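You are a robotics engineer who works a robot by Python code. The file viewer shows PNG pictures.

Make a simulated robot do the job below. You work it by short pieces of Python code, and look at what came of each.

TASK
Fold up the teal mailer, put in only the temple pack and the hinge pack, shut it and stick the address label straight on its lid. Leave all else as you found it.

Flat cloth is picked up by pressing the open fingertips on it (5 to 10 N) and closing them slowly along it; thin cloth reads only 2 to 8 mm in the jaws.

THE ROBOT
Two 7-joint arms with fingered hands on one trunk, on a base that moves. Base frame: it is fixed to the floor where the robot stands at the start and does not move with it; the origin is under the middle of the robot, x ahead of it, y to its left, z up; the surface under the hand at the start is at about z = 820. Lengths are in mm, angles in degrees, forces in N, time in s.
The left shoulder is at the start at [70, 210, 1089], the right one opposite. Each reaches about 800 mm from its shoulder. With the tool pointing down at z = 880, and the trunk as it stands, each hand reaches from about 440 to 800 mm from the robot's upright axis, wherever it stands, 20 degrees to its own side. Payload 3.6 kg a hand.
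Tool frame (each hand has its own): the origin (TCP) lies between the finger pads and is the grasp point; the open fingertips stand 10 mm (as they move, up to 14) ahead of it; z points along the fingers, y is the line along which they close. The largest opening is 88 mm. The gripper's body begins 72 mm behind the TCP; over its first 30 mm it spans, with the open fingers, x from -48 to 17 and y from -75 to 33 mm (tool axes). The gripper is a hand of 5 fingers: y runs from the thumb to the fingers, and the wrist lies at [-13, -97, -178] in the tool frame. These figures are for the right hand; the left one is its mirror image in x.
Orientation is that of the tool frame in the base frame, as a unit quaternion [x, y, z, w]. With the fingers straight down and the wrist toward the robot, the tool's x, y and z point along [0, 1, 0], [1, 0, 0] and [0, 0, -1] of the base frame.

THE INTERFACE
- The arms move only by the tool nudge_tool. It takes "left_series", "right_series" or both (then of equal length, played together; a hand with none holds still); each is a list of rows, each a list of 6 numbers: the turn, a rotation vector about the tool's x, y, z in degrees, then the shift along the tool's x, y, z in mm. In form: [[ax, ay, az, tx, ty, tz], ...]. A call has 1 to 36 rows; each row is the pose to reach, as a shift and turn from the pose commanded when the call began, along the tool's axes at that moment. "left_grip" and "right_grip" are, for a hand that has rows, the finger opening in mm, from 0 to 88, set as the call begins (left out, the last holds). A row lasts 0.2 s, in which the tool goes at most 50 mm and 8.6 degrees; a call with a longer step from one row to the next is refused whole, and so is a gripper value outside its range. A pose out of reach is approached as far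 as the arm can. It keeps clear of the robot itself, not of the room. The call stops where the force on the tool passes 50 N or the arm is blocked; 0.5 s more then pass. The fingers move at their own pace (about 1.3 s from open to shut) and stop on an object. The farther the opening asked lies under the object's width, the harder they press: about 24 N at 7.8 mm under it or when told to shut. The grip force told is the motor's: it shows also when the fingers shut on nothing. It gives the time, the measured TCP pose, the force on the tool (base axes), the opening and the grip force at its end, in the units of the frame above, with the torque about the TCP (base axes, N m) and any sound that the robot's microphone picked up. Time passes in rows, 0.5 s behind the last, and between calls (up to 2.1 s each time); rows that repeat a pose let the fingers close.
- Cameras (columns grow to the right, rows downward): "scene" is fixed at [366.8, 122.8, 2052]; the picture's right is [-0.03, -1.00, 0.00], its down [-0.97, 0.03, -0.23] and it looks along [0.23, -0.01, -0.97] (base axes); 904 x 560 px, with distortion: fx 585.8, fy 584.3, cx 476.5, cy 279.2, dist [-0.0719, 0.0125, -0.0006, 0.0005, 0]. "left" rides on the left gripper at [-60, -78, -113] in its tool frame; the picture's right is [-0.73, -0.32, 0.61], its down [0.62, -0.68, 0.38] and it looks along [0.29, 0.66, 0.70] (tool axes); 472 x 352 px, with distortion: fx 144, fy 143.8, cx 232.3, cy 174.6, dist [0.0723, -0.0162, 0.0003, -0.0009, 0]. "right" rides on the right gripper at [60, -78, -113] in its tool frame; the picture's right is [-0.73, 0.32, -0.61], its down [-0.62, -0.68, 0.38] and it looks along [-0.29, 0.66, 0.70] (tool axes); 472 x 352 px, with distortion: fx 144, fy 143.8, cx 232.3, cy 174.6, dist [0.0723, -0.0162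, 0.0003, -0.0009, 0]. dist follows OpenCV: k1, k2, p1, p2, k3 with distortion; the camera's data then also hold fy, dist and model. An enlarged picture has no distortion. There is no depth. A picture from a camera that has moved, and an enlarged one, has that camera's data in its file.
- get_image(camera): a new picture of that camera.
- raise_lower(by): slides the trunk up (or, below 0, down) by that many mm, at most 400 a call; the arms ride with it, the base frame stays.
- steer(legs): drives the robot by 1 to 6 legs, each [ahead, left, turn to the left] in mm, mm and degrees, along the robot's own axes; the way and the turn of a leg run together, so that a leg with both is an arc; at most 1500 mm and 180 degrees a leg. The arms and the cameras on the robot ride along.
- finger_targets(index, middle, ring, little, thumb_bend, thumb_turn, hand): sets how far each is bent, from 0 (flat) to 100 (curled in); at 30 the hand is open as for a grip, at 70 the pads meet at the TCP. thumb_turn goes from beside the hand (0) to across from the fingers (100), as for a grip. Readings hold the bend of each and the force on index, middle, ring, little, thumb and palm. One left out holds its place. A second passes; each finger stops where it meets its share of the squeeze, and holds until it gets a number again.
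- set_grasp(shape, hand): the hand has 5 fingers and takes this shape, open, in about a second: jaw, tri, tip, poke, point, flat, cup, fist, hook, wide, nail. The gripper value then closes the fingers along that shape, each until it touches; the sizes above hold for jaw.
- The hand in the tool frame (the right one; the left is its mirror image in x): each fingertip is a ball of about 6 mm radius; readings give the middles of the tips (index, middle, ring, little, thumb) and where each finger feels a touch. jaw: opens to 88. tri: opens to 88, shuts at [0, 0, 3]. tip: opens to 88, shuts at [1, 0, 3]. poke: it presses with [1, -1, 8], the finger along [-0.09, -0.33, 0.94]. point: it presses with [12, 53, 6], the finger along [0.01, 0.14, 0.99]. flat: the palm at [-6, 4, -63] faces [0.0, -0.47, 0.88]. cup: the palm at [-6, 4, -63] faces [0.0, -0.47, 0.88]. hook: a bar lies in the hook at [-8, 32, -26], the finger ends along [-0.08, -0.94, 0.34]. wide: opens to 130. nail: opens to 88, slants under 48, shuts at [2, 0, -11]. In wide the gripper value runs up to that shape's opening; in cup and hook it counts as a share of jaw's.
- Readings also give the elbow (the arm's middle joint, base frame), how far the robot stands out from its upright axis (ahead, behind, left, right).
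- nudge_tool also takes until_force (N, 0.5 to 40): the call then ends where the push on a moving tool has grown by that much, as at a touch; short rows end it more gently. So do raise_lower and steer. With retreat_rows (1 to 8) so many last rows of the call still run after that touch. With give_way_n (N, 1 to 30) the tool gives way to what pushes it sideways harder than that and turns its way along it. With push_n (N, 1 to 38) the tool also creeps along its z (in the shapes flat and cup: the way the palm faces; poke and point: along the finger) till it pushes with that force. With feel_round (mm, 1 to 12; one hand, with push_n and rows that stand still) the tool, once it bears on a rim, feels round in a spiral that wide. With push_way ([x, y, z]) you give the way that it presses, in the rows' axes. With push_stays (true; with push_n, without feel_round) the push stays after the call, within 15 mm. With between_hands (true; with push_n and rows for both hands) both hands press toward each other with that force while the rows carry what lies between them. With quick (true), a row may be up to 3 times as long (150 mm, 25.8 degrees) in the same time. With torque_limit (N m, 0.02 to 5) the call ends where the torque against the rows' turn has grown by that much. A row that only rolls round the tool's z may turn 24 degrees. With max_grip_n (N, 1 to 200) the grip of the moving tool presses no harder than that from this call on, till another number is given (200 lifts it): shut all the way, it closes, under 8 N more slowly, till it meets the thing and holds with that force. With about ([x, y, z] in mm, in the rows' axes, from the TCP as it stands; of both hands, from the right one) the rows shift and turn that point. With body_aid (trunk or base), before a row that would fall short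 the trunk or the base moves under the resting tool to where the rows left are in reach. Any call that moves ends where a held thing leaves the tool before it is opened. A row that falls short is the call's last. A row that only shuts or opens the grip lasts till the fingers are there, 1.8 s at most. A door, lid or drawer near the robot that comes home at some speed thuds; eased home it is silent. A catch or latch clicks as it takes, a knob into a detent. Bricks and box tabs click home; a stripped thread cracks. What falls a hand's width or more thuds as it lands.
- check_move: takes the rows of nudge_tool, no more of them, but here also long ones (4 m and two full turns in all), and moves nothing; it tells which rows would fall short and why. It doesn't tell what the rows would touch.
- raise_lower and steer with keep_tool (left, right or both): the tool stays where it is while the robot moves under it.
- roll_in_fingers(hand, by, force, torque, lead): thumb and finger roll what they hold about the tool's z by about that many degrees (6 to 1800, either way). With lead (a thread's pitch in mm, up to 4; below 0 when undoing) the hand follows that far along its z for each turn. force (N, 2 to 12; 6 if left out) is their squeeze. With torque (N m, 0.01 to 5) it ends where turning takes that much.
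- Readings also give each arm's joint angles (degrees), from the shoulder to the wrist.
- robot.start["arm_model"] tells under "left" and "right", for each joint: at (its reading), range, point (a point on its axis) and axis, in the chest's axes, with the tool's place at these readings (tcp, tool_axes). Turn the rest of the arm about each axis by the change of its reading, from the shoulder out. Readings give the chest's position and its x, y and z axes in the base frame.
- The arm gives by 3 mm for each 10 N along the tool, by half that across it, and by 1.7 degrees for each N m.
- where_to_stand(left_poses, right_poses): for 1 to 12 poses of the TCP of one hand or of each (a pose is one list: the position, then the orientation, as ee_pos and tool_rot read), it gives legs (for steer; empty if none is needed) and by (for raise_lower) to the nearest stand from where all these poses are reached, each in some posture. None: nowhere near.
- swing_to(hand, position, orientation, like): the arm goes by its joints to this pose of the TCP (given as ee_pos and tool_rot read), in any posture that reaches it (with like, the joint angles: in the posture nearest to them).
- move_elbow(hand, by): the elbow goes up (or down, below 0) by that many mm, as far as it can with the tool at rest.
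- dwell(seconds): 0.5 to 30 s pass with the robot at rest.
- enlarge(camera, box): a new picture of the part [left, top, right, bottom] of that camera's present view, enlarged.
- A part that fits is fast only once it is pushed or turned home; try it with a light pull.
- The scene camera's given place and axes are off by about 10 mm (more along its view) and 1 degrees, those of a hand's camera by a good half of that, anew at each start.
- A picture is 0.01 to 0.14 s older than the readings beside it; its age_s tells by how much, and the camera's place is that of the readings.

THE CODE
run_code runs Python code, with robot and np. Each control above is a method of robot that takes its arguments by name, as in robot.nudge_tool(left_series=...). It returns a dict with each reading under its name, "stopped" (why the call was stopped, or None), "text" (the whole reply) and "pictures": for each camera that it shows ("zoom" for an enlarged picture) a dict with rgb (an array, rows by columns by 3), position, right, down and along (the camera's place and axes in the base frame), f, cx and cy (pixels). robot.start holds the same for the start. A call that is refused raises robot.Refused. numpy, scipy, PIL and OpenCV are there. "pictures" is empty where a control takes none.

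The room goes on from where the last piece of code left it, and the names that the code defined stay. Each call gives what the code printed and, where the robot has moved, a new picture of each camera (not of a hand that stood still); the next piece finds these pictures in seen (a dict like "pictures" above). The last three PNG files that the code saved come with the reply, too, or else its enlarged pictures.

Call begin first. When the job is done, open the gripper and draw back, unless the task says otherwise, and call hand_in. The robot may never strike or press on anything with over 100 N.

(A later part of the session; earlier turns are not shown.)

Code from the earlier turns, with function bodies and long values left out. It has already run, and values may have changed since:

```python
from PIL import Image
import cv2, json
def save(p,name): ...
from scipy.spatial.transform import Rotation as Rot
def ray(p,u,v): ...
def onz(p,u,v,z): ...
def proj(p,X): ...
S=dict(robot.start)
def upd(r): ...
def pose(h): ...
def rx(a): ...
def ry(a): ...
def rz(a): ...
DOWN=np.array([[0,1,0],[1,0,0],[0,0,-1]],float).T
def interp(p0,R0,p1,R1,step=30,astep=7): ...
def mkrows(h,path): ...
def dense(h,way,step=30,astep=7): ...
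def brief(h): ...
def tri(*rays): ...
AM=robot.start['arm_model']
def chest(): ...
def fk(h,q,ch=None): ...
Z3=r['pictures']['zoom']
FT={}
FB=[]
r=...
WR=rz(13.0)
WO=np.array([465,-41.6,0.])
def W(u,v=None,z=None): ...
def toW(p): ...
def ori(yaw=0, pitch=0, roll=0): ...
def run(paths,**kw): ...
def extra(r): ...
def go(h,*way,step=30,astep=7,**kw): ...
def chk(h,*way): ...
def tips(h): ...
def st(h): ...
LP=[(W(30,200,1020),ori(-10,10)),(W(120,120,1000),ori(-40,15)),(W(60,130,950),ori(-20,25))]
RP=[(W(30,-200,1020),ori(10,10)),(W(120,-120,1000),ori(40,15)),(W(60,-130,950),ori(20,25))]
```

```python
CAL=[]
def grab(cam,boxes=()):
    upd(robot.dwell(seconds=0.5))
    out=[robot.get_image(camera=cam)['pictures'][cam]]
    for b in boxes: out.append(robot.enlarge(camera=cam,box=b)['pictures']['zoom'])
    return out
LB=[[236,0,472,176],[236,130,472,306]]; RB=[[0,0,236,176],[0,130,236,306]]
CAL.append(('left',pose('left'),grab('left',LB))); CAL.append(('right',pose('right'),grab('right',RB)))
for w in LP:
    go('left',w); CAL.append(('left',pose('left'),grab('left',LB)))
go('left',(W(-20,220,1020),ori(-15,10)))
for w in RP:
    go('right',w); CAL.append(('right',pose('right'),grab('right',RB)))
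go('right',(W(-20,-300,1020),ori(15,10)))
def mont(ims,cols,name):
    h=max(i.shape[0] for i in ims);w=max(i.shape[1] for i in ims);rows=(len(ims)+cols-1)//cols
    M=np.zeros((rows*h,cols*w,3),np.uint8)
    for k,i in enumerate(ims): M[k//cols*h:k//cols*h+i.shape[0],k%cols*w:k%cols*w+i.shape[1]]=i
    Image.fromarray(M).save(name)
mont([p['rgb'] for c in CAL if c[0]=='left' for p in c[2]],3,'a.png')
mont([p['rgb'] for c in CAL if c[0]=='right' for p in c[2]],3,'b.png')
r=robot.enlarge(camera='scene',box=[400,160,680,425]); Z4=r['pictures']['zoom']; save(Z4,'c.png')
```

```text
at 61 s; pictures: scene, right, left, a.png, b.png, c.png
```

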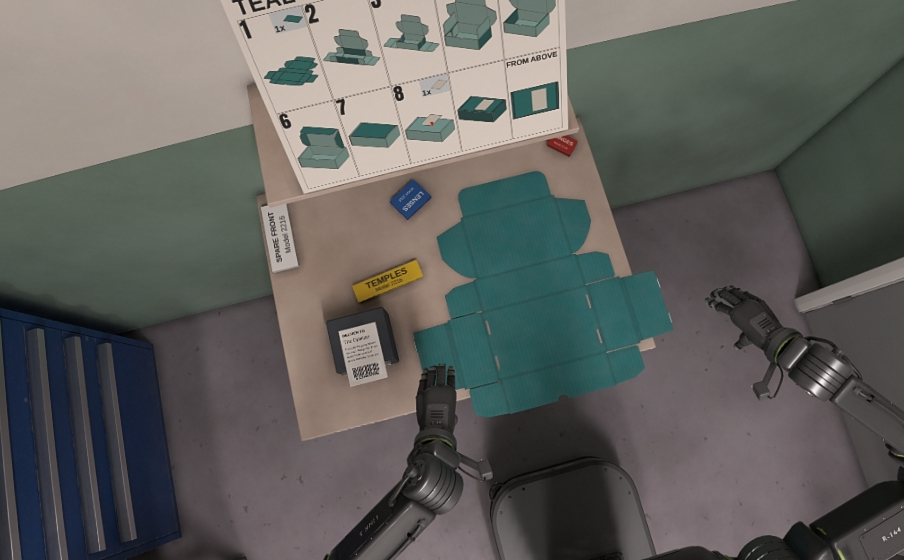

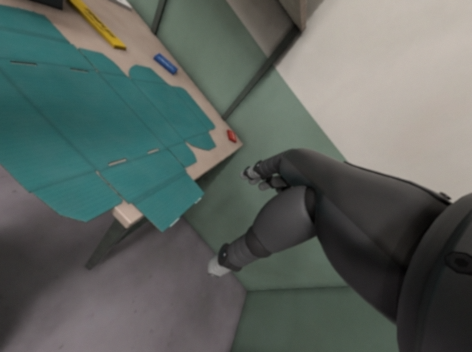

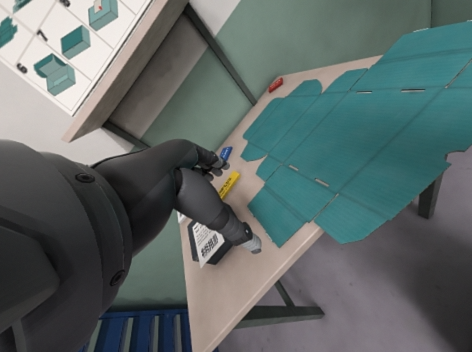

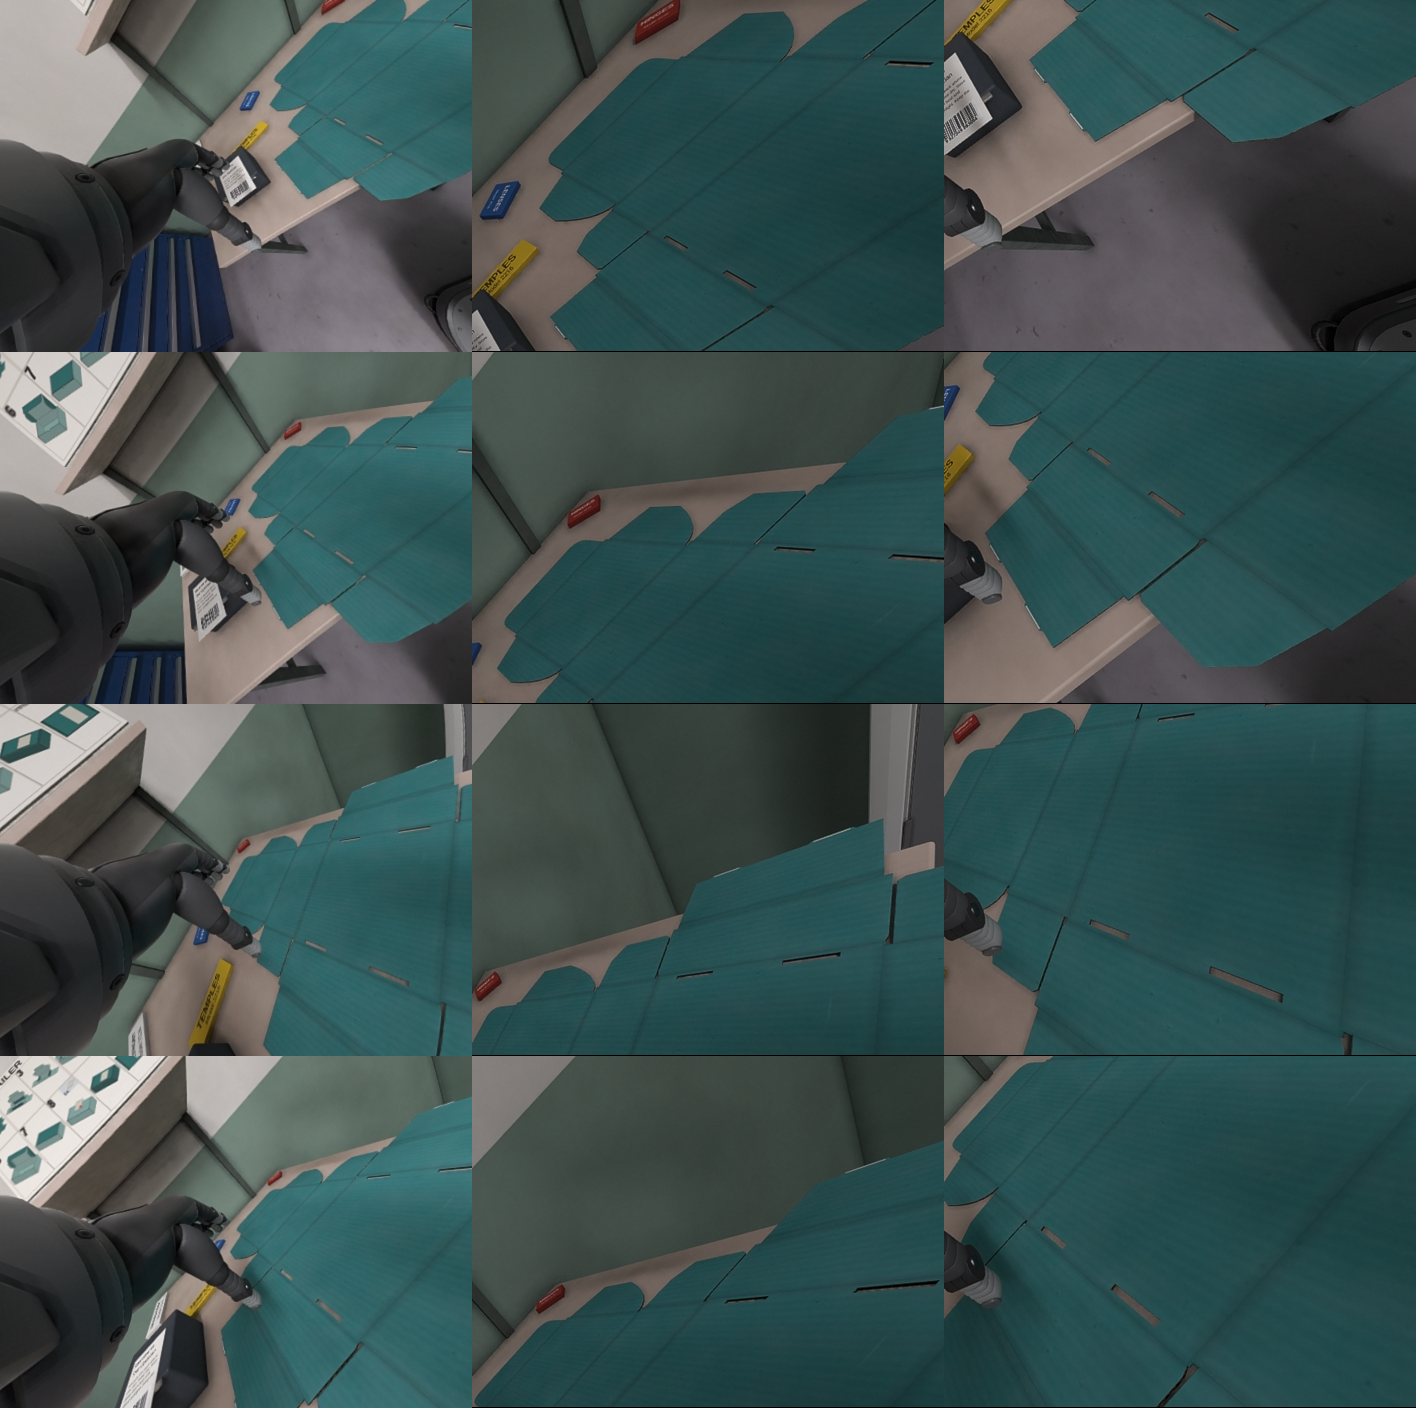

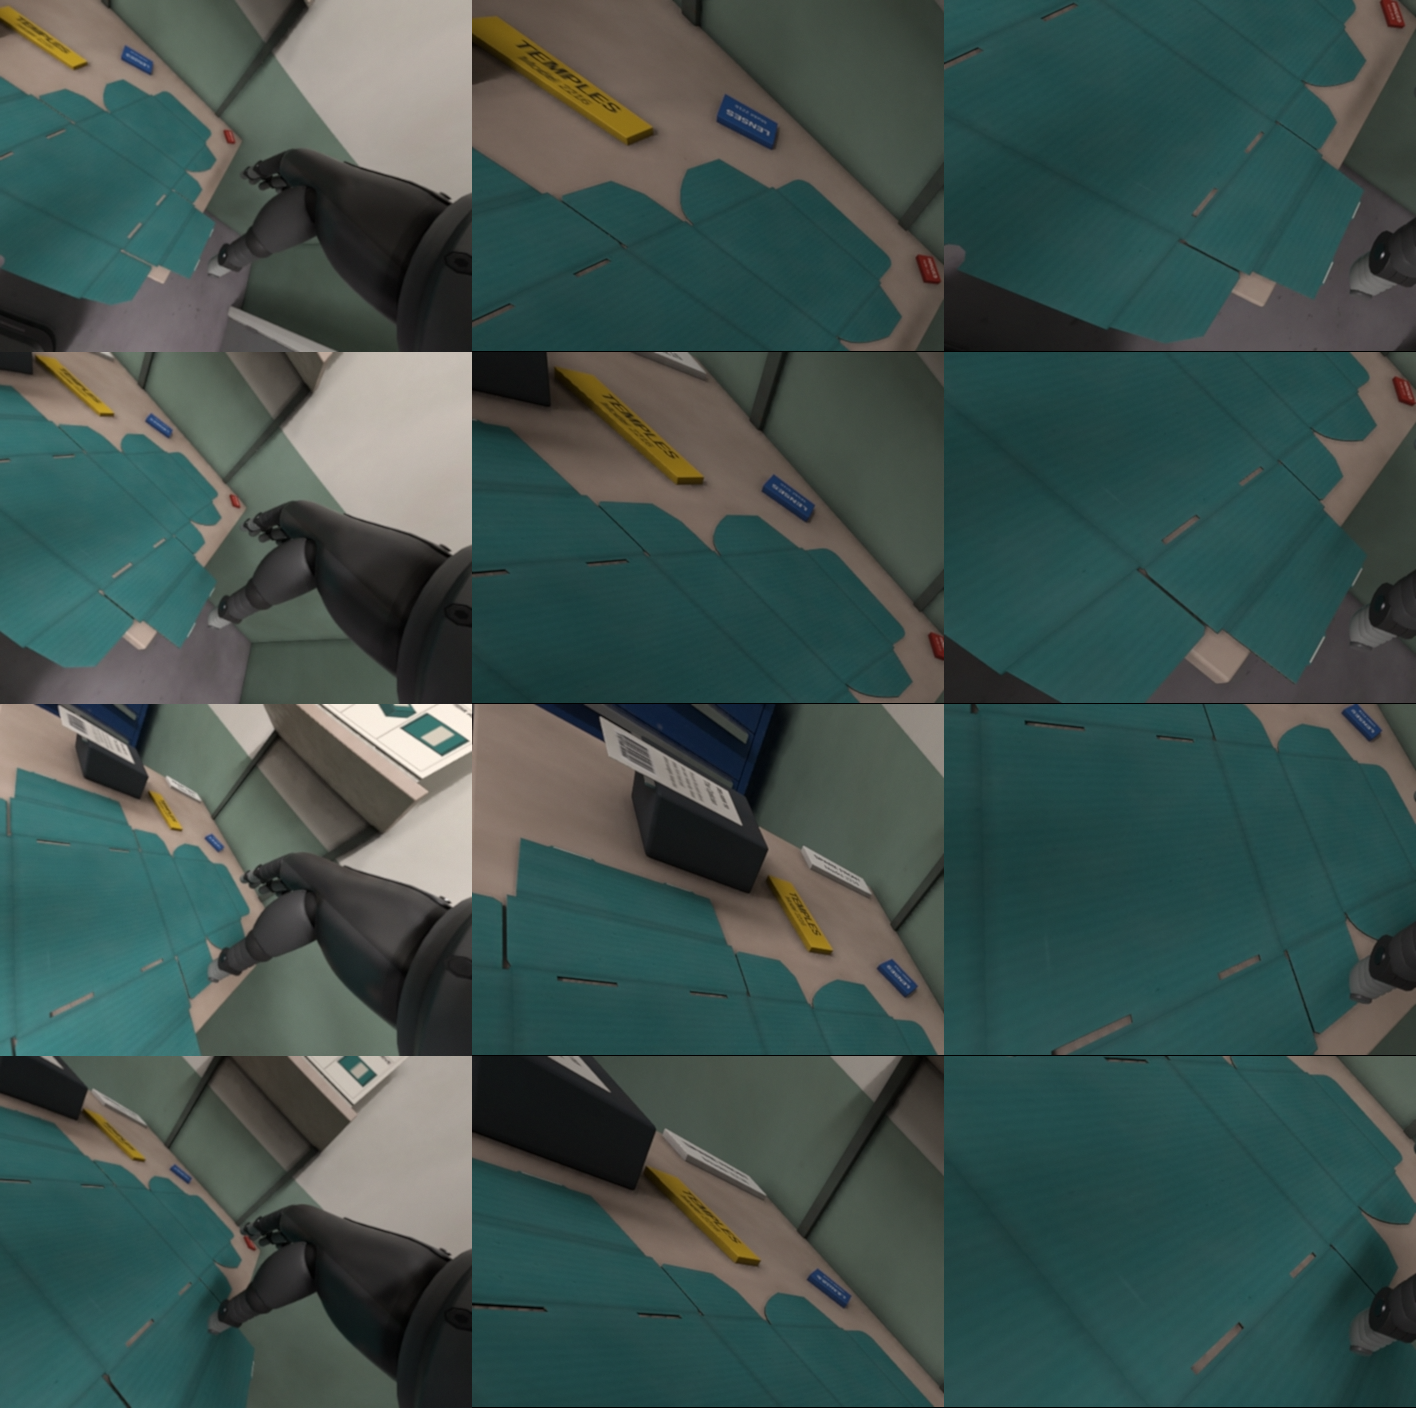

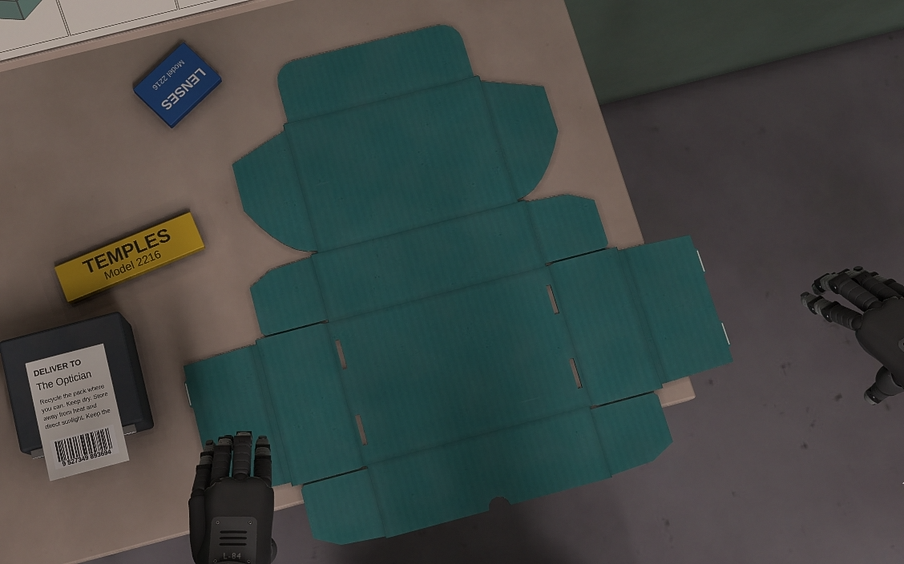

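```python
from scipy import ndimage as ndi
from scipy.optimize import least_squares
def tealness(rgb):
    a=rgb.astype(float); return (a[...,1]-a[...,0])/(a.sum(-1)+30)
def tealmask(rgb):
    a=rgb.astype(float); return (tealness(rgb)>0.085)&((a[...,2]-a[...,0])/(a.sum(-1)+30)>0.06)&(a[...,2]<a[...,1]*1.25)
def corr(p,c):
    # c: rotvec(deg) and shift in the camera's own axes
    A=np.array([p['right'],p['down'],p['along']],float).T
    U,_,Vt=np.linalg.svd(A);A=U@Vt
    B=A@Rot.from_rotvec(np.radians(c[:3])).as_matrix()
    q=dict(p);q.update(position=np.array(p['position'])+A@c[3:6],right=B[:,0],down=B[:,1],along=B[:,2]);return q
def cont(rgb):
    m=tealmask(rgb); lab,n=ndi.label(m); m=lab==(np.argmax(np.bincount(lab.ravel())[1:])+1)
    m4=cv2.resize(ndi.gaussian_filter(m.astype(np.float32),0.8),None,fx=4,fy=4,interpolation=cv2.INTER_CUBIC)>0.5
    cs,_=cv2.findContours(m4.astype(np.uint8),cv2.RETR_LIST,cv2.CHAIN_APPROX_NONE)
    return (np.vstack([c[::12,0] for c in cs if len(c)>100])+0.5)/4-0.5
c3=cont(Z3['rgb']);c4=cont(Z4['rgb'])
CP=np.vstack([c3[c3[:,0]<450],c4[c4[:,0]>=450]])
def back(p,uv,z):
    d=p['along']+np.outer((uv[:,0]-p['cx'])/p['f'],p['right'])+np.outer((uv[:,1]-p['cy'])/p['f'],p['down'])
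    return p['position']+d*((z-p['position'][2])/d[:,2])[:,None]
VI=[]
for cam,ps,pics in CAL:
    for p in pics[1:]:
        m=tealmask(p['rgb']); sd=ndi.distance_transform_edt(~m)-ndi.distance_transform_edt(m); sd=ndi.gaussian_filter(sd-0.5*np.sign(sd),0.7)
        dark=ndi.binary_dilation(ndi.binary_opening((p['rgb'].max(-1)<60)&~m,iterations=4),iterations=14)
        VI.append((cam,p,sd,dark))
def selpts(x):
    X=back(corr(Z3,x[:6]),CP,x[18]);out=[]
    for cam,p,sd,dark in VI:
        q=corr(p,x[6:12] if cam=='left' else x[12:18]);uv=proj(q,X)
        ok=(uv[:,0]>8)&(uv[:,0]<463)&(uv[:,1]>8)&(uv[:,1]<343)&((X-q['position'])@q['along']>30)
        i=np.where(ok)[0]; i=i[~dark[uv[i,1].astype(int),uv[i,0].astype(int)]]; out.append(i)
    return out
def res(x,sel):
    X=back(corr(Z3,x[:6]),CP,x[18]);out=[]
    for (cam,p,sd,dark),i in zip(VI,sel):
        q=corr(p,x[6:12] if cam=='left' else x[12:18]);uv=proj(q,X[i])
        out.append(ndi.map_coordinates(sd,[uv[:,1],uv[:,0]],order=1,mode='nearest'))
    pri=np.r_[x[:3]/1,x[3:6]/10,x[6:9]/.6,x[9:12]/5,x[12:15]/.6,x[15:18]/5,(x[18]-822)/10]*0.7
    return np.r_[np.concatenate(out),pri]
x=np.zeros(19);x[18]=822
for fs in (8,3,1.5,1):
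    sel=selpts(x); o=least_squares(res,x,args=(sel,),loss='cauchy',f_scale=fs,diff_step=None,x_scale=np.r_[[.1]*3,[1]*3,[.1]*3,[1]*3,[.1]*3,[1]*3,1]); x=o.x
    print(fs,np.median(abs(o.fun)),np.round(x,2).tolist())
XC=x.copy()
def cam(p,name): return corr(p,{'scene':XC[:6],'left':XC[6:12],'right':XC[12:18]}[name])
ims=[]
X=back(corr(Z3,x[:6]),CP,x[18])
for (c,p,sd,dark),i in zip(VI,sel):
    im=p['rgb'].copy()
    for u,v in proj(cam(p,c),X[i]): im[int(round(v)),int(round(u))]=(255,255,0)
    ims.append(im)
mont([ims[k] for k in (0,3,4,5,6,8,9,12,15)],3,'a.png')
```

```text
8 0.4492279449786103 [-0.76, -0.02, 0.23, 4.25, -16.16, -16.91, -0.64, -0.27, -0.04, -2.85, 1.69, -11.17, 0.1, -0.71, 0.02, -0.53, -7.24, 2.14, 822.78]
3 0.4266081419372403 [-0.33, -0.02, 0.18, 4.18, -6.62, -16.77, -0.58, -0.34, -0.12, -2.32, 2.43, -11.09, 0.11, -0.58, -0.02, -1.39, -7.32, 1.36, 822.71]
1.5 0.4058835818297707 [-0.21, -0.05, 0.21, 4.81, -4.25, -17.42, -0.54, -0.34, -0.13, -2.49, 2.43, -11.11, 0.08, -0.52, -0.01, -1.34, -7.51, 0.92, 823.03]
1 0.3878578574225813 [-0.12, -0.07, 0.2, 5.15, -2.34, -17.79, -0.52, -0.35, -0.15, -2.59, 2.55, -11.12, 0.07, -0.49, -0.01, -1.36, -7.69, 0.72, 823.19]
at 61 s; pictures: a.png
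```

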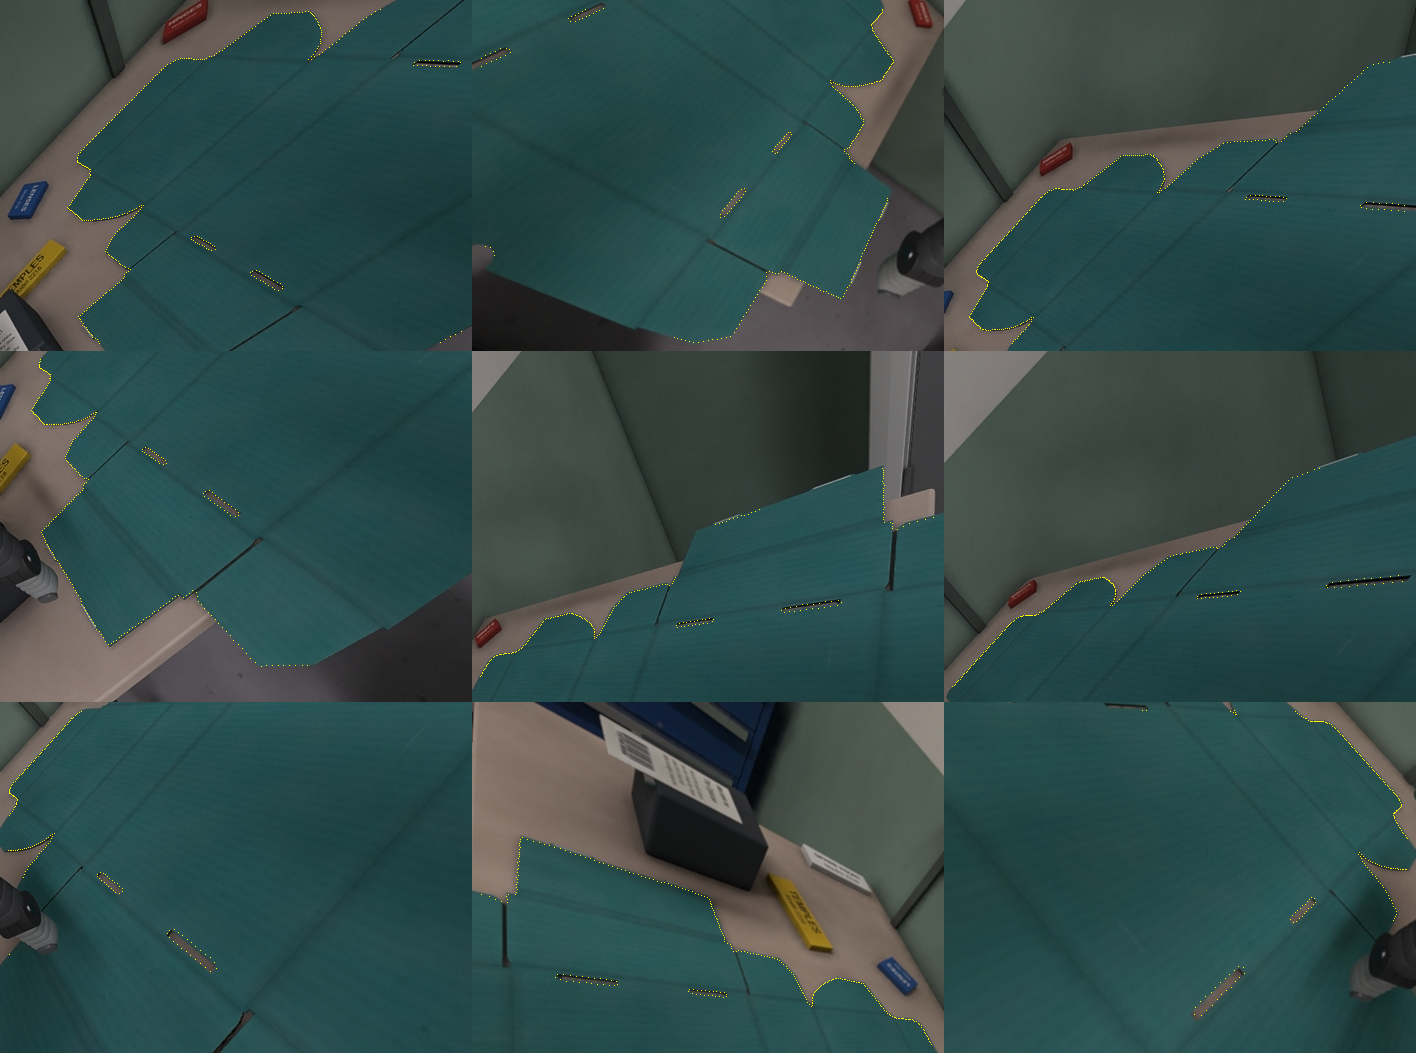

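```python
from PIL import ImageDraw
def ortho(p,z,u0,u1,v0,v1,s=2.0,grid=50,gain=1.5):
    us=np.arange(u1,u0,-1/s);vs=np.arange(v1,v0,-1/s)
    U,V=np.meshgrid(us,vs,indexing='ij')
    uv=proj(p,W(np.stack([U.ravel(),V.ravel(),np.full(U.size,z)],1))).astype(np.float32)
    im=cv2.remap(p['rgb'],uv[:,0].reshape(U.shape),uv[:,1].reshape(U.shape),cv2.INTER_CUBIC)
    im=np.clip(im*gain,0,255).astype(np.uint8)
    I=Image.fromarray(im);d=ImageDraw.Draw(I)
    if grid:
        for u in range(int(np.ceil(u0/grid))*grid,int(u1)+1,grid):
            d.text((2,(u1-u)*s-5),str(u),fill=(255,255,0))
            for v in range(int(np.ceil(v0/grid))*grid,int(v1)+1,grid):
                x,y=(v1-v)*s,(u1-u)*s; d.line([x-3,y,x+3,y],fill=(255,255,0)); d.line([x,y-3,x,y+3],fill=(255,255,0))
        for v in range(int(np.ceil(v0/grid))*grid,int(v1)+1,grid): d.text(((v1-v)*s-8,2),str(v),fill=(255,255,0))
    return np.array(I)
def zoom(c,box): return cam(robot.enlarge(camera=c,box=[int(b) for b in box])['pictures']['zoom'],c)
def full(c): return cam(robot.get_image(camera=c)['pictures'][c],c)
def mark(p,Xw,lines=(),gain=1.4,col=(255,255,0)):
    I=Image.fromarray(np.clip(p['rgb']*gain,0,255).astype(np.uint8));d=ImageDraw.Draw(I)
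    if len(Xw):
        for u,v in proj(p,W(np.atleast_2d(Xw))): d.ellipse([u-2,v-2,u+2,v+2],outline=(255,0,0))
    for L in lines:
        L=np.array(L,float); Q=np.vstack([np.linspace(a,b,8) for a,b in zip(L[:-1],L[1:])]); X=W(Q)
        if ((X-p['position'])@p['along']).min()<10: continue
        d.line([tuple(a) for a in proj(p,X)],fill=col)
    return np.array(I)
def sv(im,n): Image.fromarray(im).save(n)
sv(ortho(cam(Z3,'scene'),823,-90,460,-300,300,2.2),'a.png')
z=zoom('scene',[400,330,520,430]); z2=zoom('scene',[690,270,790,360])
mont([mark(z,tips('left')),mark(z2,tips('right'))],1,'b.png')
mont([mark(zoom('left',[170,130,290,270]),tips('left')),mark(zoom('right',[190,140,310,290]),tips('right'))],2,'c.png')
```

```text
at 61 s; pictures: a.png, b.png, c.png
```

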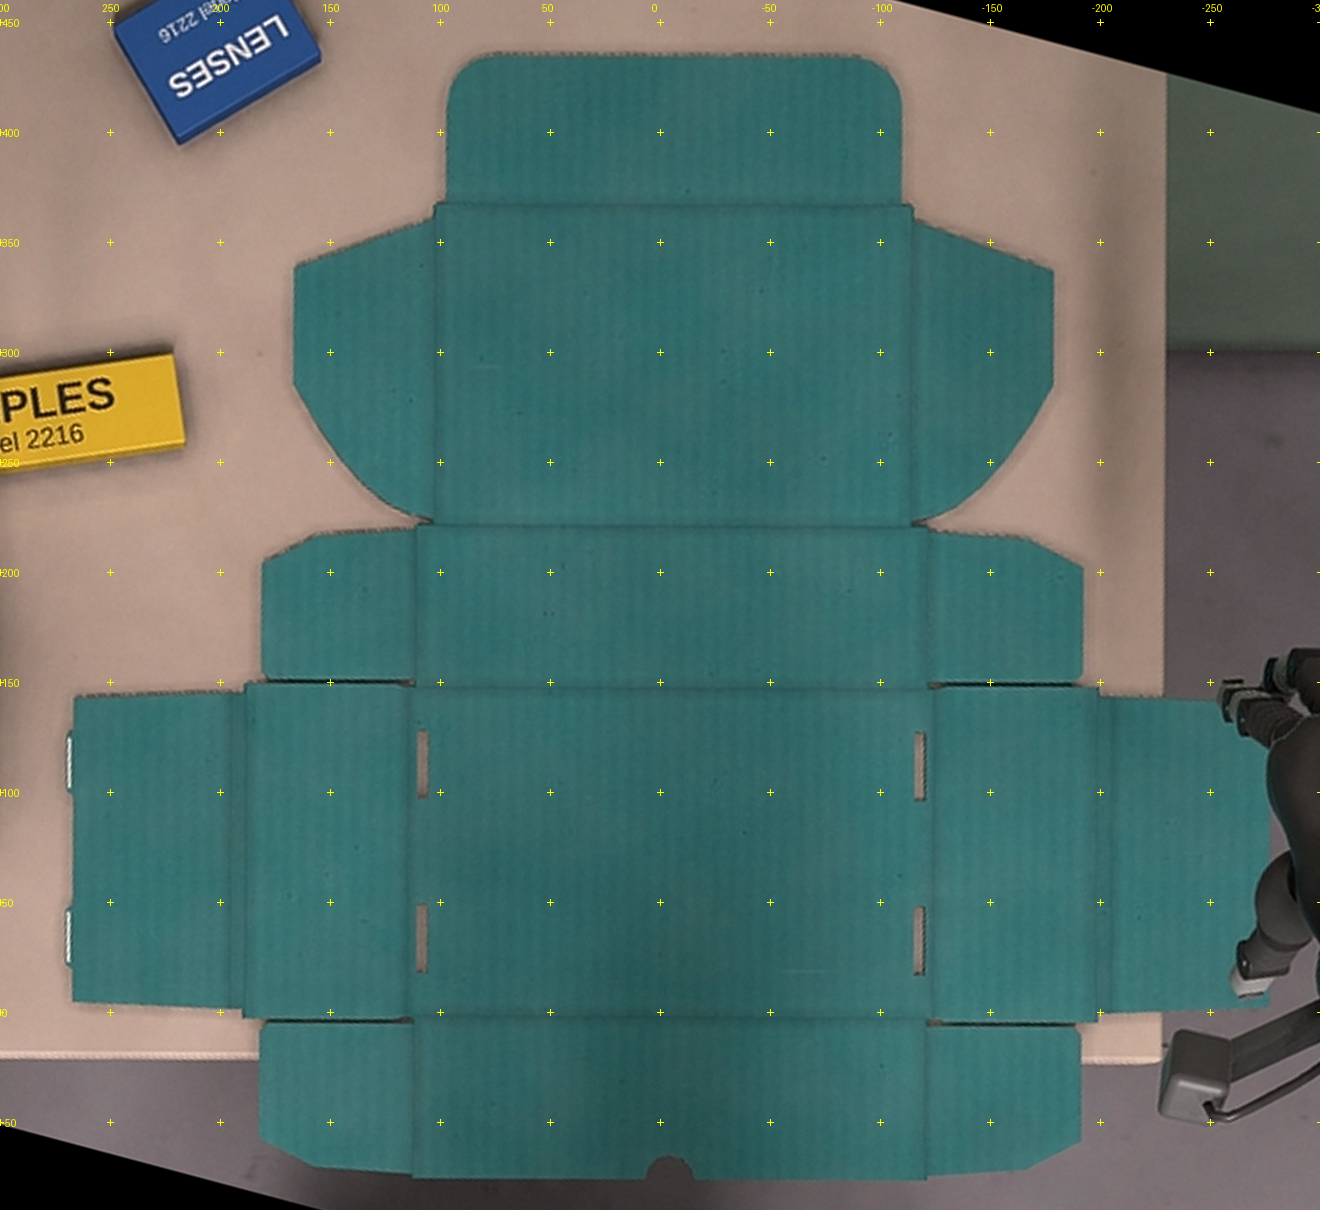

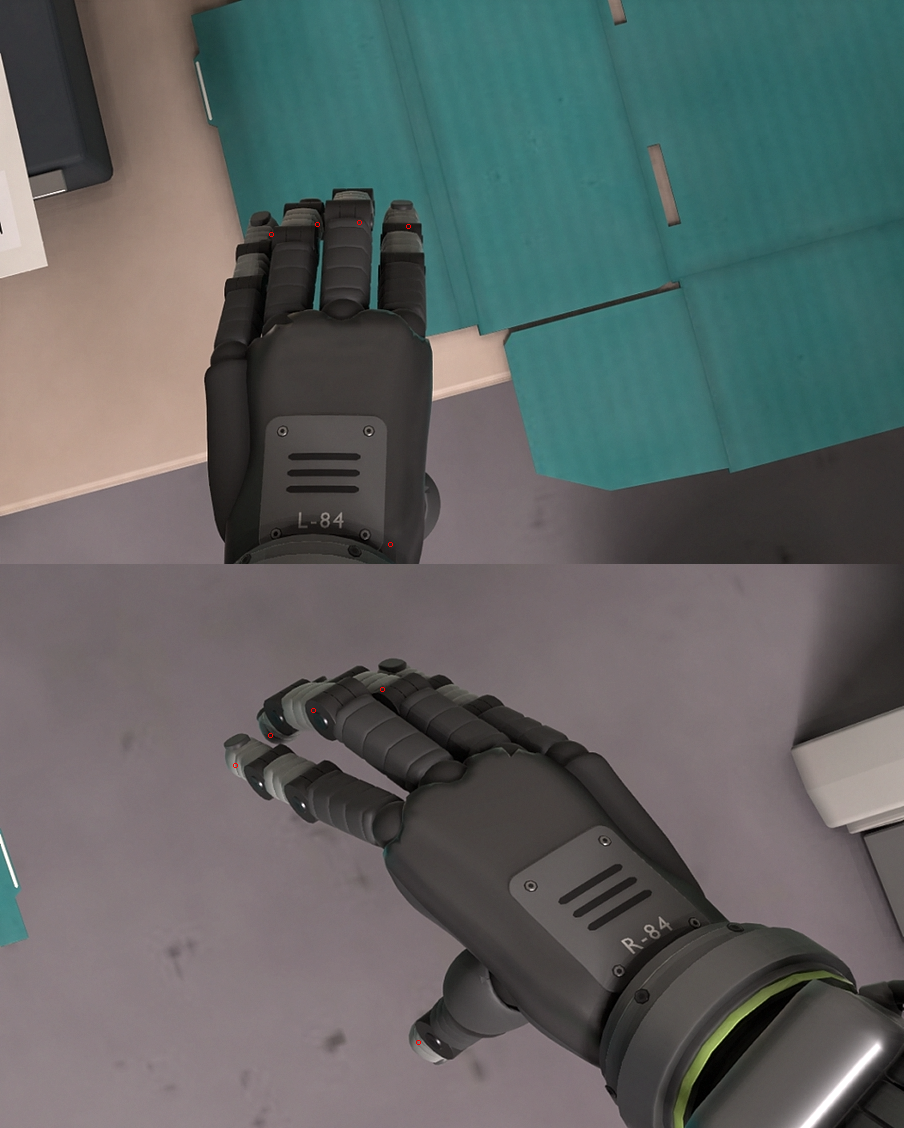

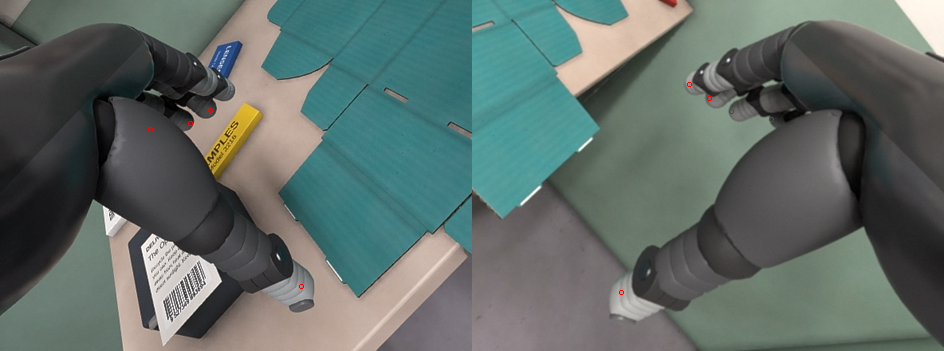

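```python
upd(robot.set_grasp(shape='flat',hand='right')); upd(robot.dwell(seconds=1.5)); print(S['right_fingertips'],S['right_bend'])
def at(h,pw,R,f=1):
    t=np.array(S[h+'_fingertips'][f] if isinstance(f,int) else f,float)
    return (W(pw)-R@t,R)
for yaw in(-45,-60,-80):
    print('L',yaw,chk('left',(W(95,40,900),ori(yaw,0)),(W(95,40,832),ori(yaw,0))))
for yaw,pit in((35,30),(20,30),(45,30)):
    R=ori(yaw,pit)
    print('R',yaw,pit,chk('right',at('right',(-110,-150,950),R),at('right',(-110,-60,800),R),at('right',(-55,-50,805),R),at('right',(-45,-50,860),R),at('right',(25,-50,872),R)))
```

```text
[[9.6, 79.1, -17.4], [-8.8, 88.5, -15.5], [-27.4, 81.5, -20.0], [-46.5, 62.9, -29.1], [33.4, 47.8, -40.3]] [1.0, 0.0, 0.0, 1.0, 70.0, 0.0]
L -45 every row is in reach
L -60 every row is in reach
L -80 every row is in reach
R 35 30 right hand would fall short: row 1, 2, 3, 4, 5 (row 1: joint 4 at its end (1 is at the shoulder); short by 128.0 mm and 15.0 degrees; another posture of the arm reaches the last pose; with body_aid the robot looks for a place from which the rows are in reach)
R 20 30 right hand would fall short: row 1, 2, 3, 4, 5 (row 1: joint 4 at its end (1 is at the shoulder); short by 157.0 mm and 13.0 degrees; another posture of the arm reaches the last pose; with body_aid the robot looks for a place from which the rows are in reach)
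R 45 30 right hand would fall short: row 1, 2, 3 (row 1: joint 4 at its end (1 is at the shoulder); short by 96.0 mm and 15.0 degrees; another posture of the arm reaches the last pose; with body_aid the robot looks for a place from which the rows are in reach)
at 64 s; pictures: scene, right
```

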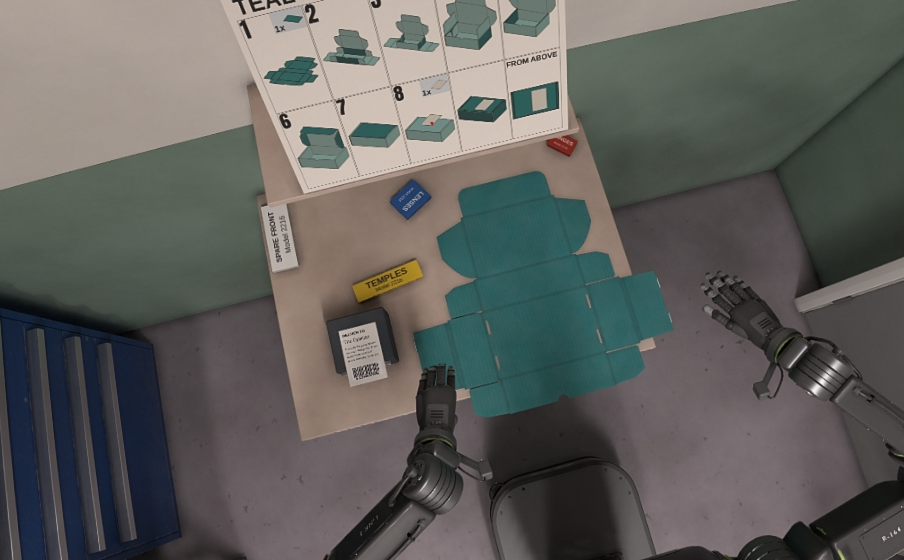

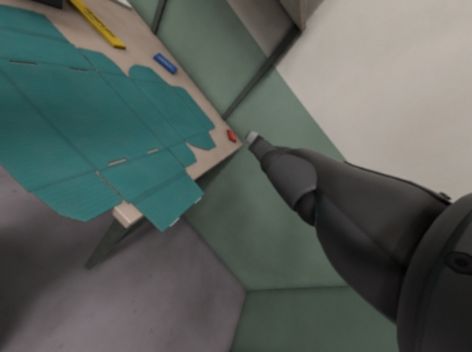

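```python
def stand(du=0,dv=0,dz=0,turn=0):
    c,C=chest(); return (c+WR@np.array([du,dv,dz],float), rz(turn)@C)
def ik(h,p,R,q0=None,ch=None,it=60):
    rg=np.array(AM[h]['range']);q=np.array(S[h+'_joint angles'] if q0 is None else q0,float)
    for k in range(it):
        P,Rr,pts,axs=fk(h,q,ch)
        e=np.r_[(p-P)/200,Rot.from_matrix(R@Rr.T).as_rotvec()]
        J=np.vstack([np.cross(axs,P-pts).T/200,axs.T])
        Jp=J.T@np.linalg.inv(J@J.T+1e-3*np.eye(6))
        mid=rg.mean(1);half=(rg[:,1]-rg[:,0])/2;t=(q-mid)/half
        g=-0.15*t**5*(k<it-8)
        N=np.eye(7)-np.linalg.pinv(J)@J
        dq=Jp@e+N@g; dq*=min(1,0.3/max(1e-9,abs(dq).max()))
        q=np.clip(q+np.degrees(dq),rg[:,0],rg[:,1])
    P,Rr,pts,axs=fk(h,q,ch)
    return q,np.linalg.norm(p-P),np.degrees(Rot.from_matrix(R@Rr.T).magnitude()),np.minimum(q-rg[:,0],rg[:,1]-q),pts
def reach(h,way,ch=None,q=None):
    out=[]
    for p,R in way:
        q,e,a,m,pts=ik(h,p,R,q,ch,it=40)
        out.append(f"{'ok' if e<3 and a<1.5 else 'X%d/%d'%(e,a)} j{m.argmin()+1}:{m.min():.0f}")
    return ', '.join(out)
for du,dz in((0,100),(-80,0),(-80,100),(-130,0),(-130,80)):
    ch=stand(du,0,dz);print(du,dz,'L',reach('left',[(W(95,40,900),ori(-60,0)),(W(95,40,832),ori(-60,0)),(W(60,40,832),ori(-45,0))],ch))
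    for yaw,pit in((35,30),(55,30)):
        R=ori(yaw,pit)
        print('   R',yaw,reach('right',[at('right',(-110,-150,950),R),at('right',(-110,-60,800),R),at('right',(-55,-50,805),R),at('right',(-45,-50,860),R),at('right',(25,-50,872),R)],ch))
```

```text
0 100 L ok j6:32, ok j6:35, ok j6:34
   R 35 ok j4:0, ok j4:27, ok j4:31, ok j4:21, ok j4:29
   R 55 ok j4:12, ok j4:33, ok j4:39, ok j4:30, ok j4:41
-80 0 L ok j6:19, ok j6:23, ok j6:29
   R 35 X6/0 j4:0, ok j4:16, ok j4:24, ok j4:18, ok j4:31
   R 55 ok j4:15, ok j4:26, ok j4:36, ok j3:30, ok j4:46
-80 100 L ok j6:26, ok j4:17, ok j6:35
   R 35 ok j4:10, ok j4:35, ok j4:42, ok j4:33, ok j4:45
   R 55 ok j4:25, ok j4:45, ok j4:54, ok j4:45, ok j3:44
-130 0 L X25/0 j6:16, X32/0 j4:18, ok j6:28
   R 35 ok j4:9, ok j4:24, ok j4:33, ok j4:28, ok j4:43
   R 55 ok j4:25, ok j4:36, ok j4:47, ok j4:42, ok j6:48
-130 80 L X35/0 j4:0, X54/1 j4:0, X1205/157 j1:0
   R 35 ok j4:16, ok j4:38, ok j4:47, ok j4:39, ok j4:53
   R 55 ok j4:32, ok j4:50, ok j6:50, ok j6:49, ok j6:40
at 64 s; pictures: none, as the robot has not moved
```

```python
upd(robot.raise_lower(by=100)); upd(robot.steer(legs=[[-40,0,0]])); print(S['robot x, y, heading'],S['chest position'])
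go('left',(W(95,40,950),ori(-60,0)),(W(95,40,845),ori(-60,0))); st('left')
R=ori(45,30)
go('right',at('right',(-125,-130,950),R)); st('right')
r=go('left',(W(95,40,825),None),step=2,until_force=2); st('left'); print(extra(r)); print(tips('left'))
print(r['text'])
```

```text
[-59.5, -161.3, 12.9] [-57.2, -161.5, 1185.9]
left: W [ 93.6  39.8 845.4] F [-0.  -0.1  0.5] ff [0.0, 0.1, 0.1, 0.0, 0.0, 0.0] w 87.6 q [ 71  19 -86  57  94 -44 -30]
right: W [-177.7 -173.1  893.6] F [-0.3 -0.2 -0.3] ff [0.0, 0.0, 0.1, 0.0, 0.0, 0.1] w 0.0 q [  80   85 -128  137  -56  -18  115]
STOPPED: stopped in row 9 (left hand): the force on the tool changed by as much as was asked; the commanded pose now lies on the row's line, as far along as the tool got
left: W [ 93.7  38.8 832.2] F [ 0.7 -0.4  1.2] ff [0.0, 0.7, 0.1, 0.0, 0.0, 0.0] w 87.5 q [ 70  18 -85  55  94 -44 -32]
left joints allow a turn about the tool's z of: [20.0, -120.0] | stopped in row 9 (left hand): the force on the tool changed by as much as was asked; the commanded pose now lies on the row's line, as far along as the tool got
[[113.5  -6.3 829.6]
 [127.2   0.5 829.7]
 [138.5   7.4 832. ]
 [149.2  15.3 848.8]
 [ 68.4  82.3 831.7]]
time: 76.2
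left_ee_pos: [547.6, 17.3, 832.2]
left_tool_rot: [0.93, 0.366, 0.001, 0.0]
left_force: [0.8, -0.2, 1.2]
left_moment: [-0.01, -0.02, 0.04]
left_gripper_width: 87.5
left_finger_force: 0.0
left_shape: jaw
left_bend: [30.0, 30.0, 30.0, 30.0, 30.0, 97.0]
left_finger forces: [0.0, 0.7, 0.1, 0.0, 0.0, 0.0]
left_fingertips: [[-5.4, 48.9, 2.6], [9.9, 49.9, 2.6], [23.1, 49.6, 0.3], [36.3, 48.1, -16.5], [-0.2, -50.3, 0.5]]
left_touch: [-, [6.2, 52.3, 10.5], -, -, -]
left_joint angles: [69.5, 18.5, -85.4, 55.1, 94.2, -43.9, -32.3]
left_elbow: [220.6, 190.0, 1083.0]
right_ee_pos: [331.2, -250.0, 893.7]
right_tool_rot: [0.267, 0.928, 0.25, 0.071]
right_force: [-0.1, 0.7, 0.8]
right_moment: [-0.02, 0.01, 0.01]
right_gripper_width: 0.0
right_finger_force: 0.0
right_shape: flat
right_bend: [0.0, 0.0, 0.0, 0.0, 70.0, 0.0]
right_finger forces: [0.0, 0.1, 0.1, 0.0, 0.0, 0.0]
right_fingertips: [[9.6, 81.1, -21.5], [-8.8, 88.5, -15.5], [-27.4, 81.5, -20.0], [-45.9, 64.2, -30.6], [33.4, 47.8, -40.3]]
right_joint angles: [80.1, 84.6, -127.9, 137.3, -56.3, -18.0, 115.1]
right_elbow: [169.5, -636.7, 1157.6]
left joints allow a turn about the tool's z of: [20.0, -120.0]
trunk travel left (down, up): [-722.0, 218.0]
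robot x, y, heading: [-59.5, -161.3, 12.9]
stands out: [697.0, 267.0, 347.0, 582.0]
chest position: [-56.7, -162.9, 1185.7]
chest axes: [[0.9746, 0.2238, -0.0026], [-0.2238, 0.9746, 0.0009], [0.0027, -0.0003, 1.0]]
stopped in row 9 (left hand): the force on the tool changed by as much as was asked; the commanded pose now lies on the row's line, as far along as the tool got
at 76 s; pictures: scene, right, left
```

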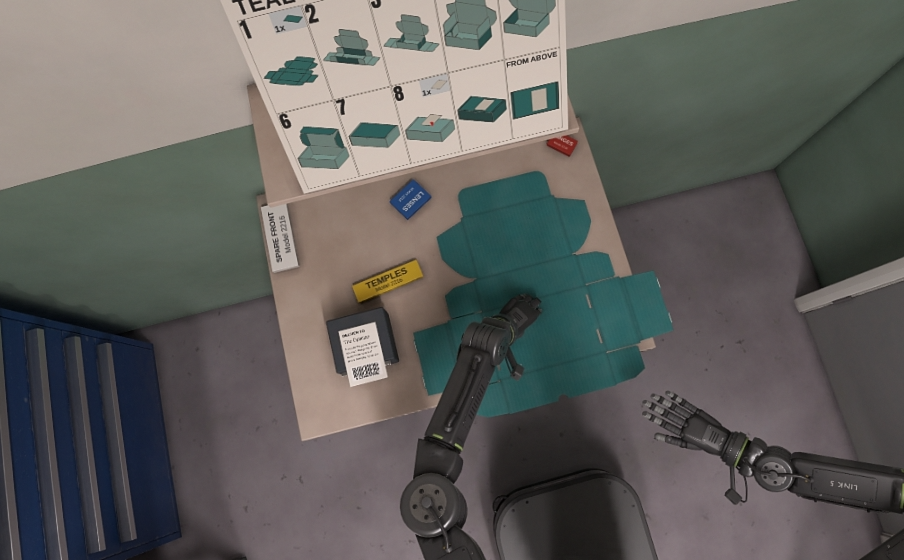

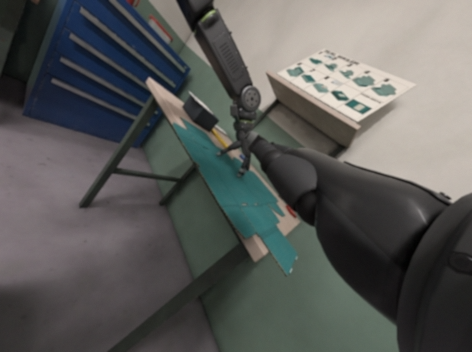

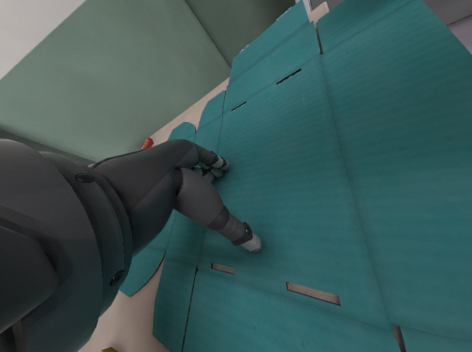

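```python
def still(h,n=5,**kw): return upd(robot.nudge_tool(**{h+'_series':[[0]*6]*n},**kw))
r=still('left',8,push_n=7,push_stays=True); st('left'); print(extra(r))
R=ori(45,30)
go('right',at('right',(-125,-110,800),R),at('right',(-53,-50,802),R),step=20); st('right'); print(tips('right'))
def fmean(h,s=1.0):
    r=upd(robot.dwell(seconds=s)); return np.array(r[h+'_force'])@WR
F0=fmean('right'); print('F0',F0)
def fw(th,r=50,d=8,v=-50,u0=-3.5):
    t=np.radians(th); return (u0-r*np.cos(t)-d*np.sin(t),v,822+r*np.sin(t)-d*np.cos(t))
prev=-5
for th in (10,25,45,70,95):
    rr=go('right',*[at('right',fw(a),R) for a in np.linspace(prev,th,6)[1:]],step=6); prev=th
    print(th,fmean('right')-F0,S['right_finger forces'],S.get('right_touch'),'L',np.array(S['left_force'])@WR)
    if rr['stopped']: break
sv(mark(zoom('scene',[430,270,680,440]),tips('right')),'a.png')
```

```text
left: W [ 94.6  38.5 832.1] F [-1.2  2.   7. ] ff [0.0, 7.7, 0.0, 0.0, 0.0, 0.0] w 87.7 q [ 69  18 -85  55  94 -43 -33]
left joints allow a turn about the tool's z of: [20.0, -10.0]
right: W [-108.4  -90.6  744.3] F [-0.7  0.5 -0.2] ff [0.0, 0.0, 0.0, 0.0, 0.1, 0.1] w 0.0 q [  56   49 -116  104  -66  -31  129]
[[ -73.   -42.   803.6]
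 [ -53.4  -48.4  802.1]
 [ -46.1  -67.4  802.5]
 [ -47.4  -94.9  802.9]
 [-116.9  -52.2  803.2]]
F0 [-0.6 -0.2  0.4]
10 [ 0.4  1.3 -2.5] [0.1, 0.1, 2.3, 0.0, 0.0, 0.0] [None, None, [-28.2, 60.3, -53.2], None, None] L [0.9 0.9 9.6]
25 [-0.8  0.1 -3.5] [0.0, 2.4, 0.1, 0.1, 0.0, 0.0] [None, [-9.8, 70.6, -43.6], None, None, None] L [0.8 1.2 7.9]
45 [-0.3 -0.7 -3.5] [0.0, 2.9, 0.0, 0.4, 0.0, 0.0] [None, [-12.7, 91.4, -21.3], None, [-47.4, 57.5, -43.9], None] L [1.9 0.5 8.1]
70 [-3.  -1.7 -3.7] [0.0, 4.3, 0.0, 0.0, 0.0, 0.0] [None, [-13.8, 91.7, -21.2], None, None, None] L [4.4 0.2 6.6]
95 [-5.3 -0.4 -6.3] [0.0, 7.5, 0.0, 0.0, 0.1, 0.1] [None, [-12.7, 91.7, -21.8], None, None, None] L [ 6.7 -1.  13.4]
at 98 s; pictures: scene, right, left, a.png
```

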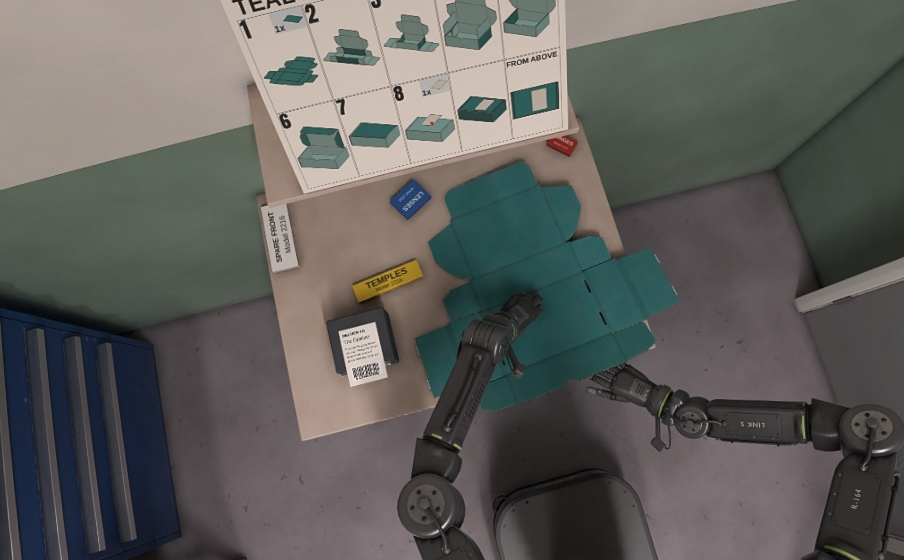

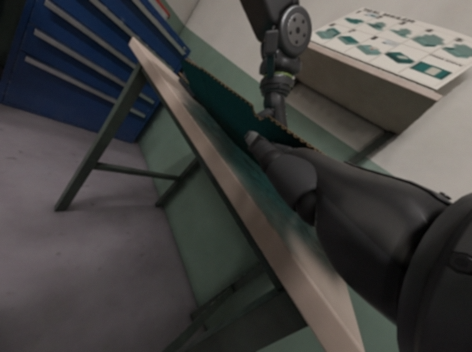

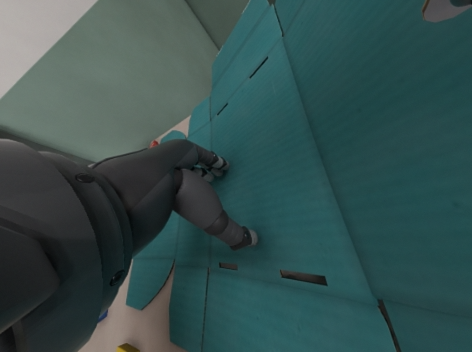

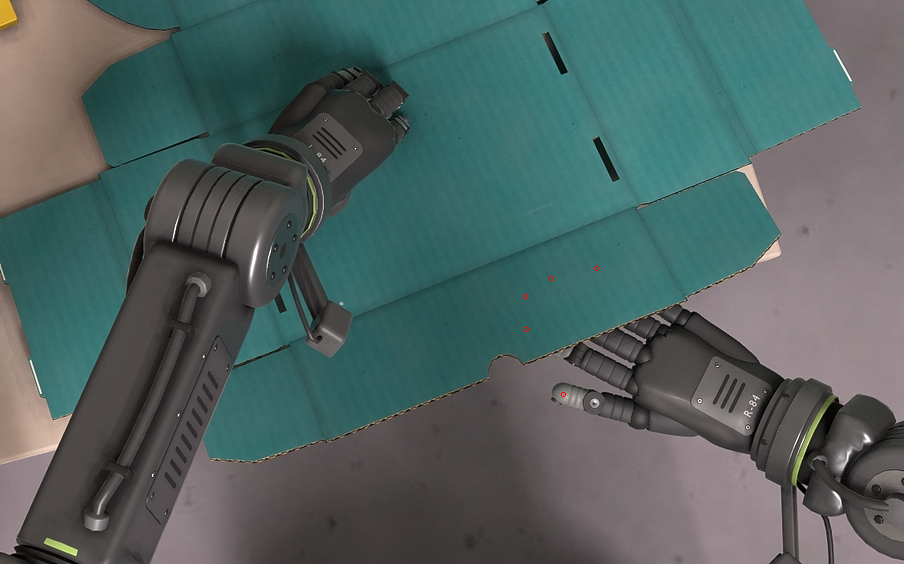

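```python
st('left');print(tips('left'))
z1=zoom('right',[150,40,390,300]); sv(mark(z1,tips('right'),gain=1.8),'b.png')
go('right',*[at('right',fw(a),R) for a in np.linspace(95,-15,12)[1:]],step=10)
st('right'); st('left')
z=zoom('scene',[400,150,690,430]); sv(ortho(z,822,-110,460,-320,320,1.6),'a.png')
```

```text
left: W [ 96.2  39.3 850.8] F [ 6.7 -1.  13.4] ff [1.3, 3.2, 0.0, 0.0, 9.5, 0.1] w 77.4 q [ 71  19 -85  57  93 -45 -30]
[[116.9  -5.6 848.4]
 [129.5   0.5 846.3]
 [141.    7.9 850.4]
 [151.7  15.8 867.3]
 [ 74.   79.1 849.5]]
right: W [-102.4  -92.5  746.3] F [ 0.9  0.6 -0.6] ff [0.0, 0.1, 0.0, 0.0, 0.1, 0.0] w 0.0 q [  56   49 -116  103  -66  -31  129]
left: W [ 95.1  41.2 831.5] F [-0.6  1.7  5.4] ff [0.1, 4.6, 0.0, 0.1, 0.0, 0.0] w 82.1 q [ 69  18 -84  55  94 -44 -33]
at 104 s; pictures: scene, right, left, b.png, a.png
```

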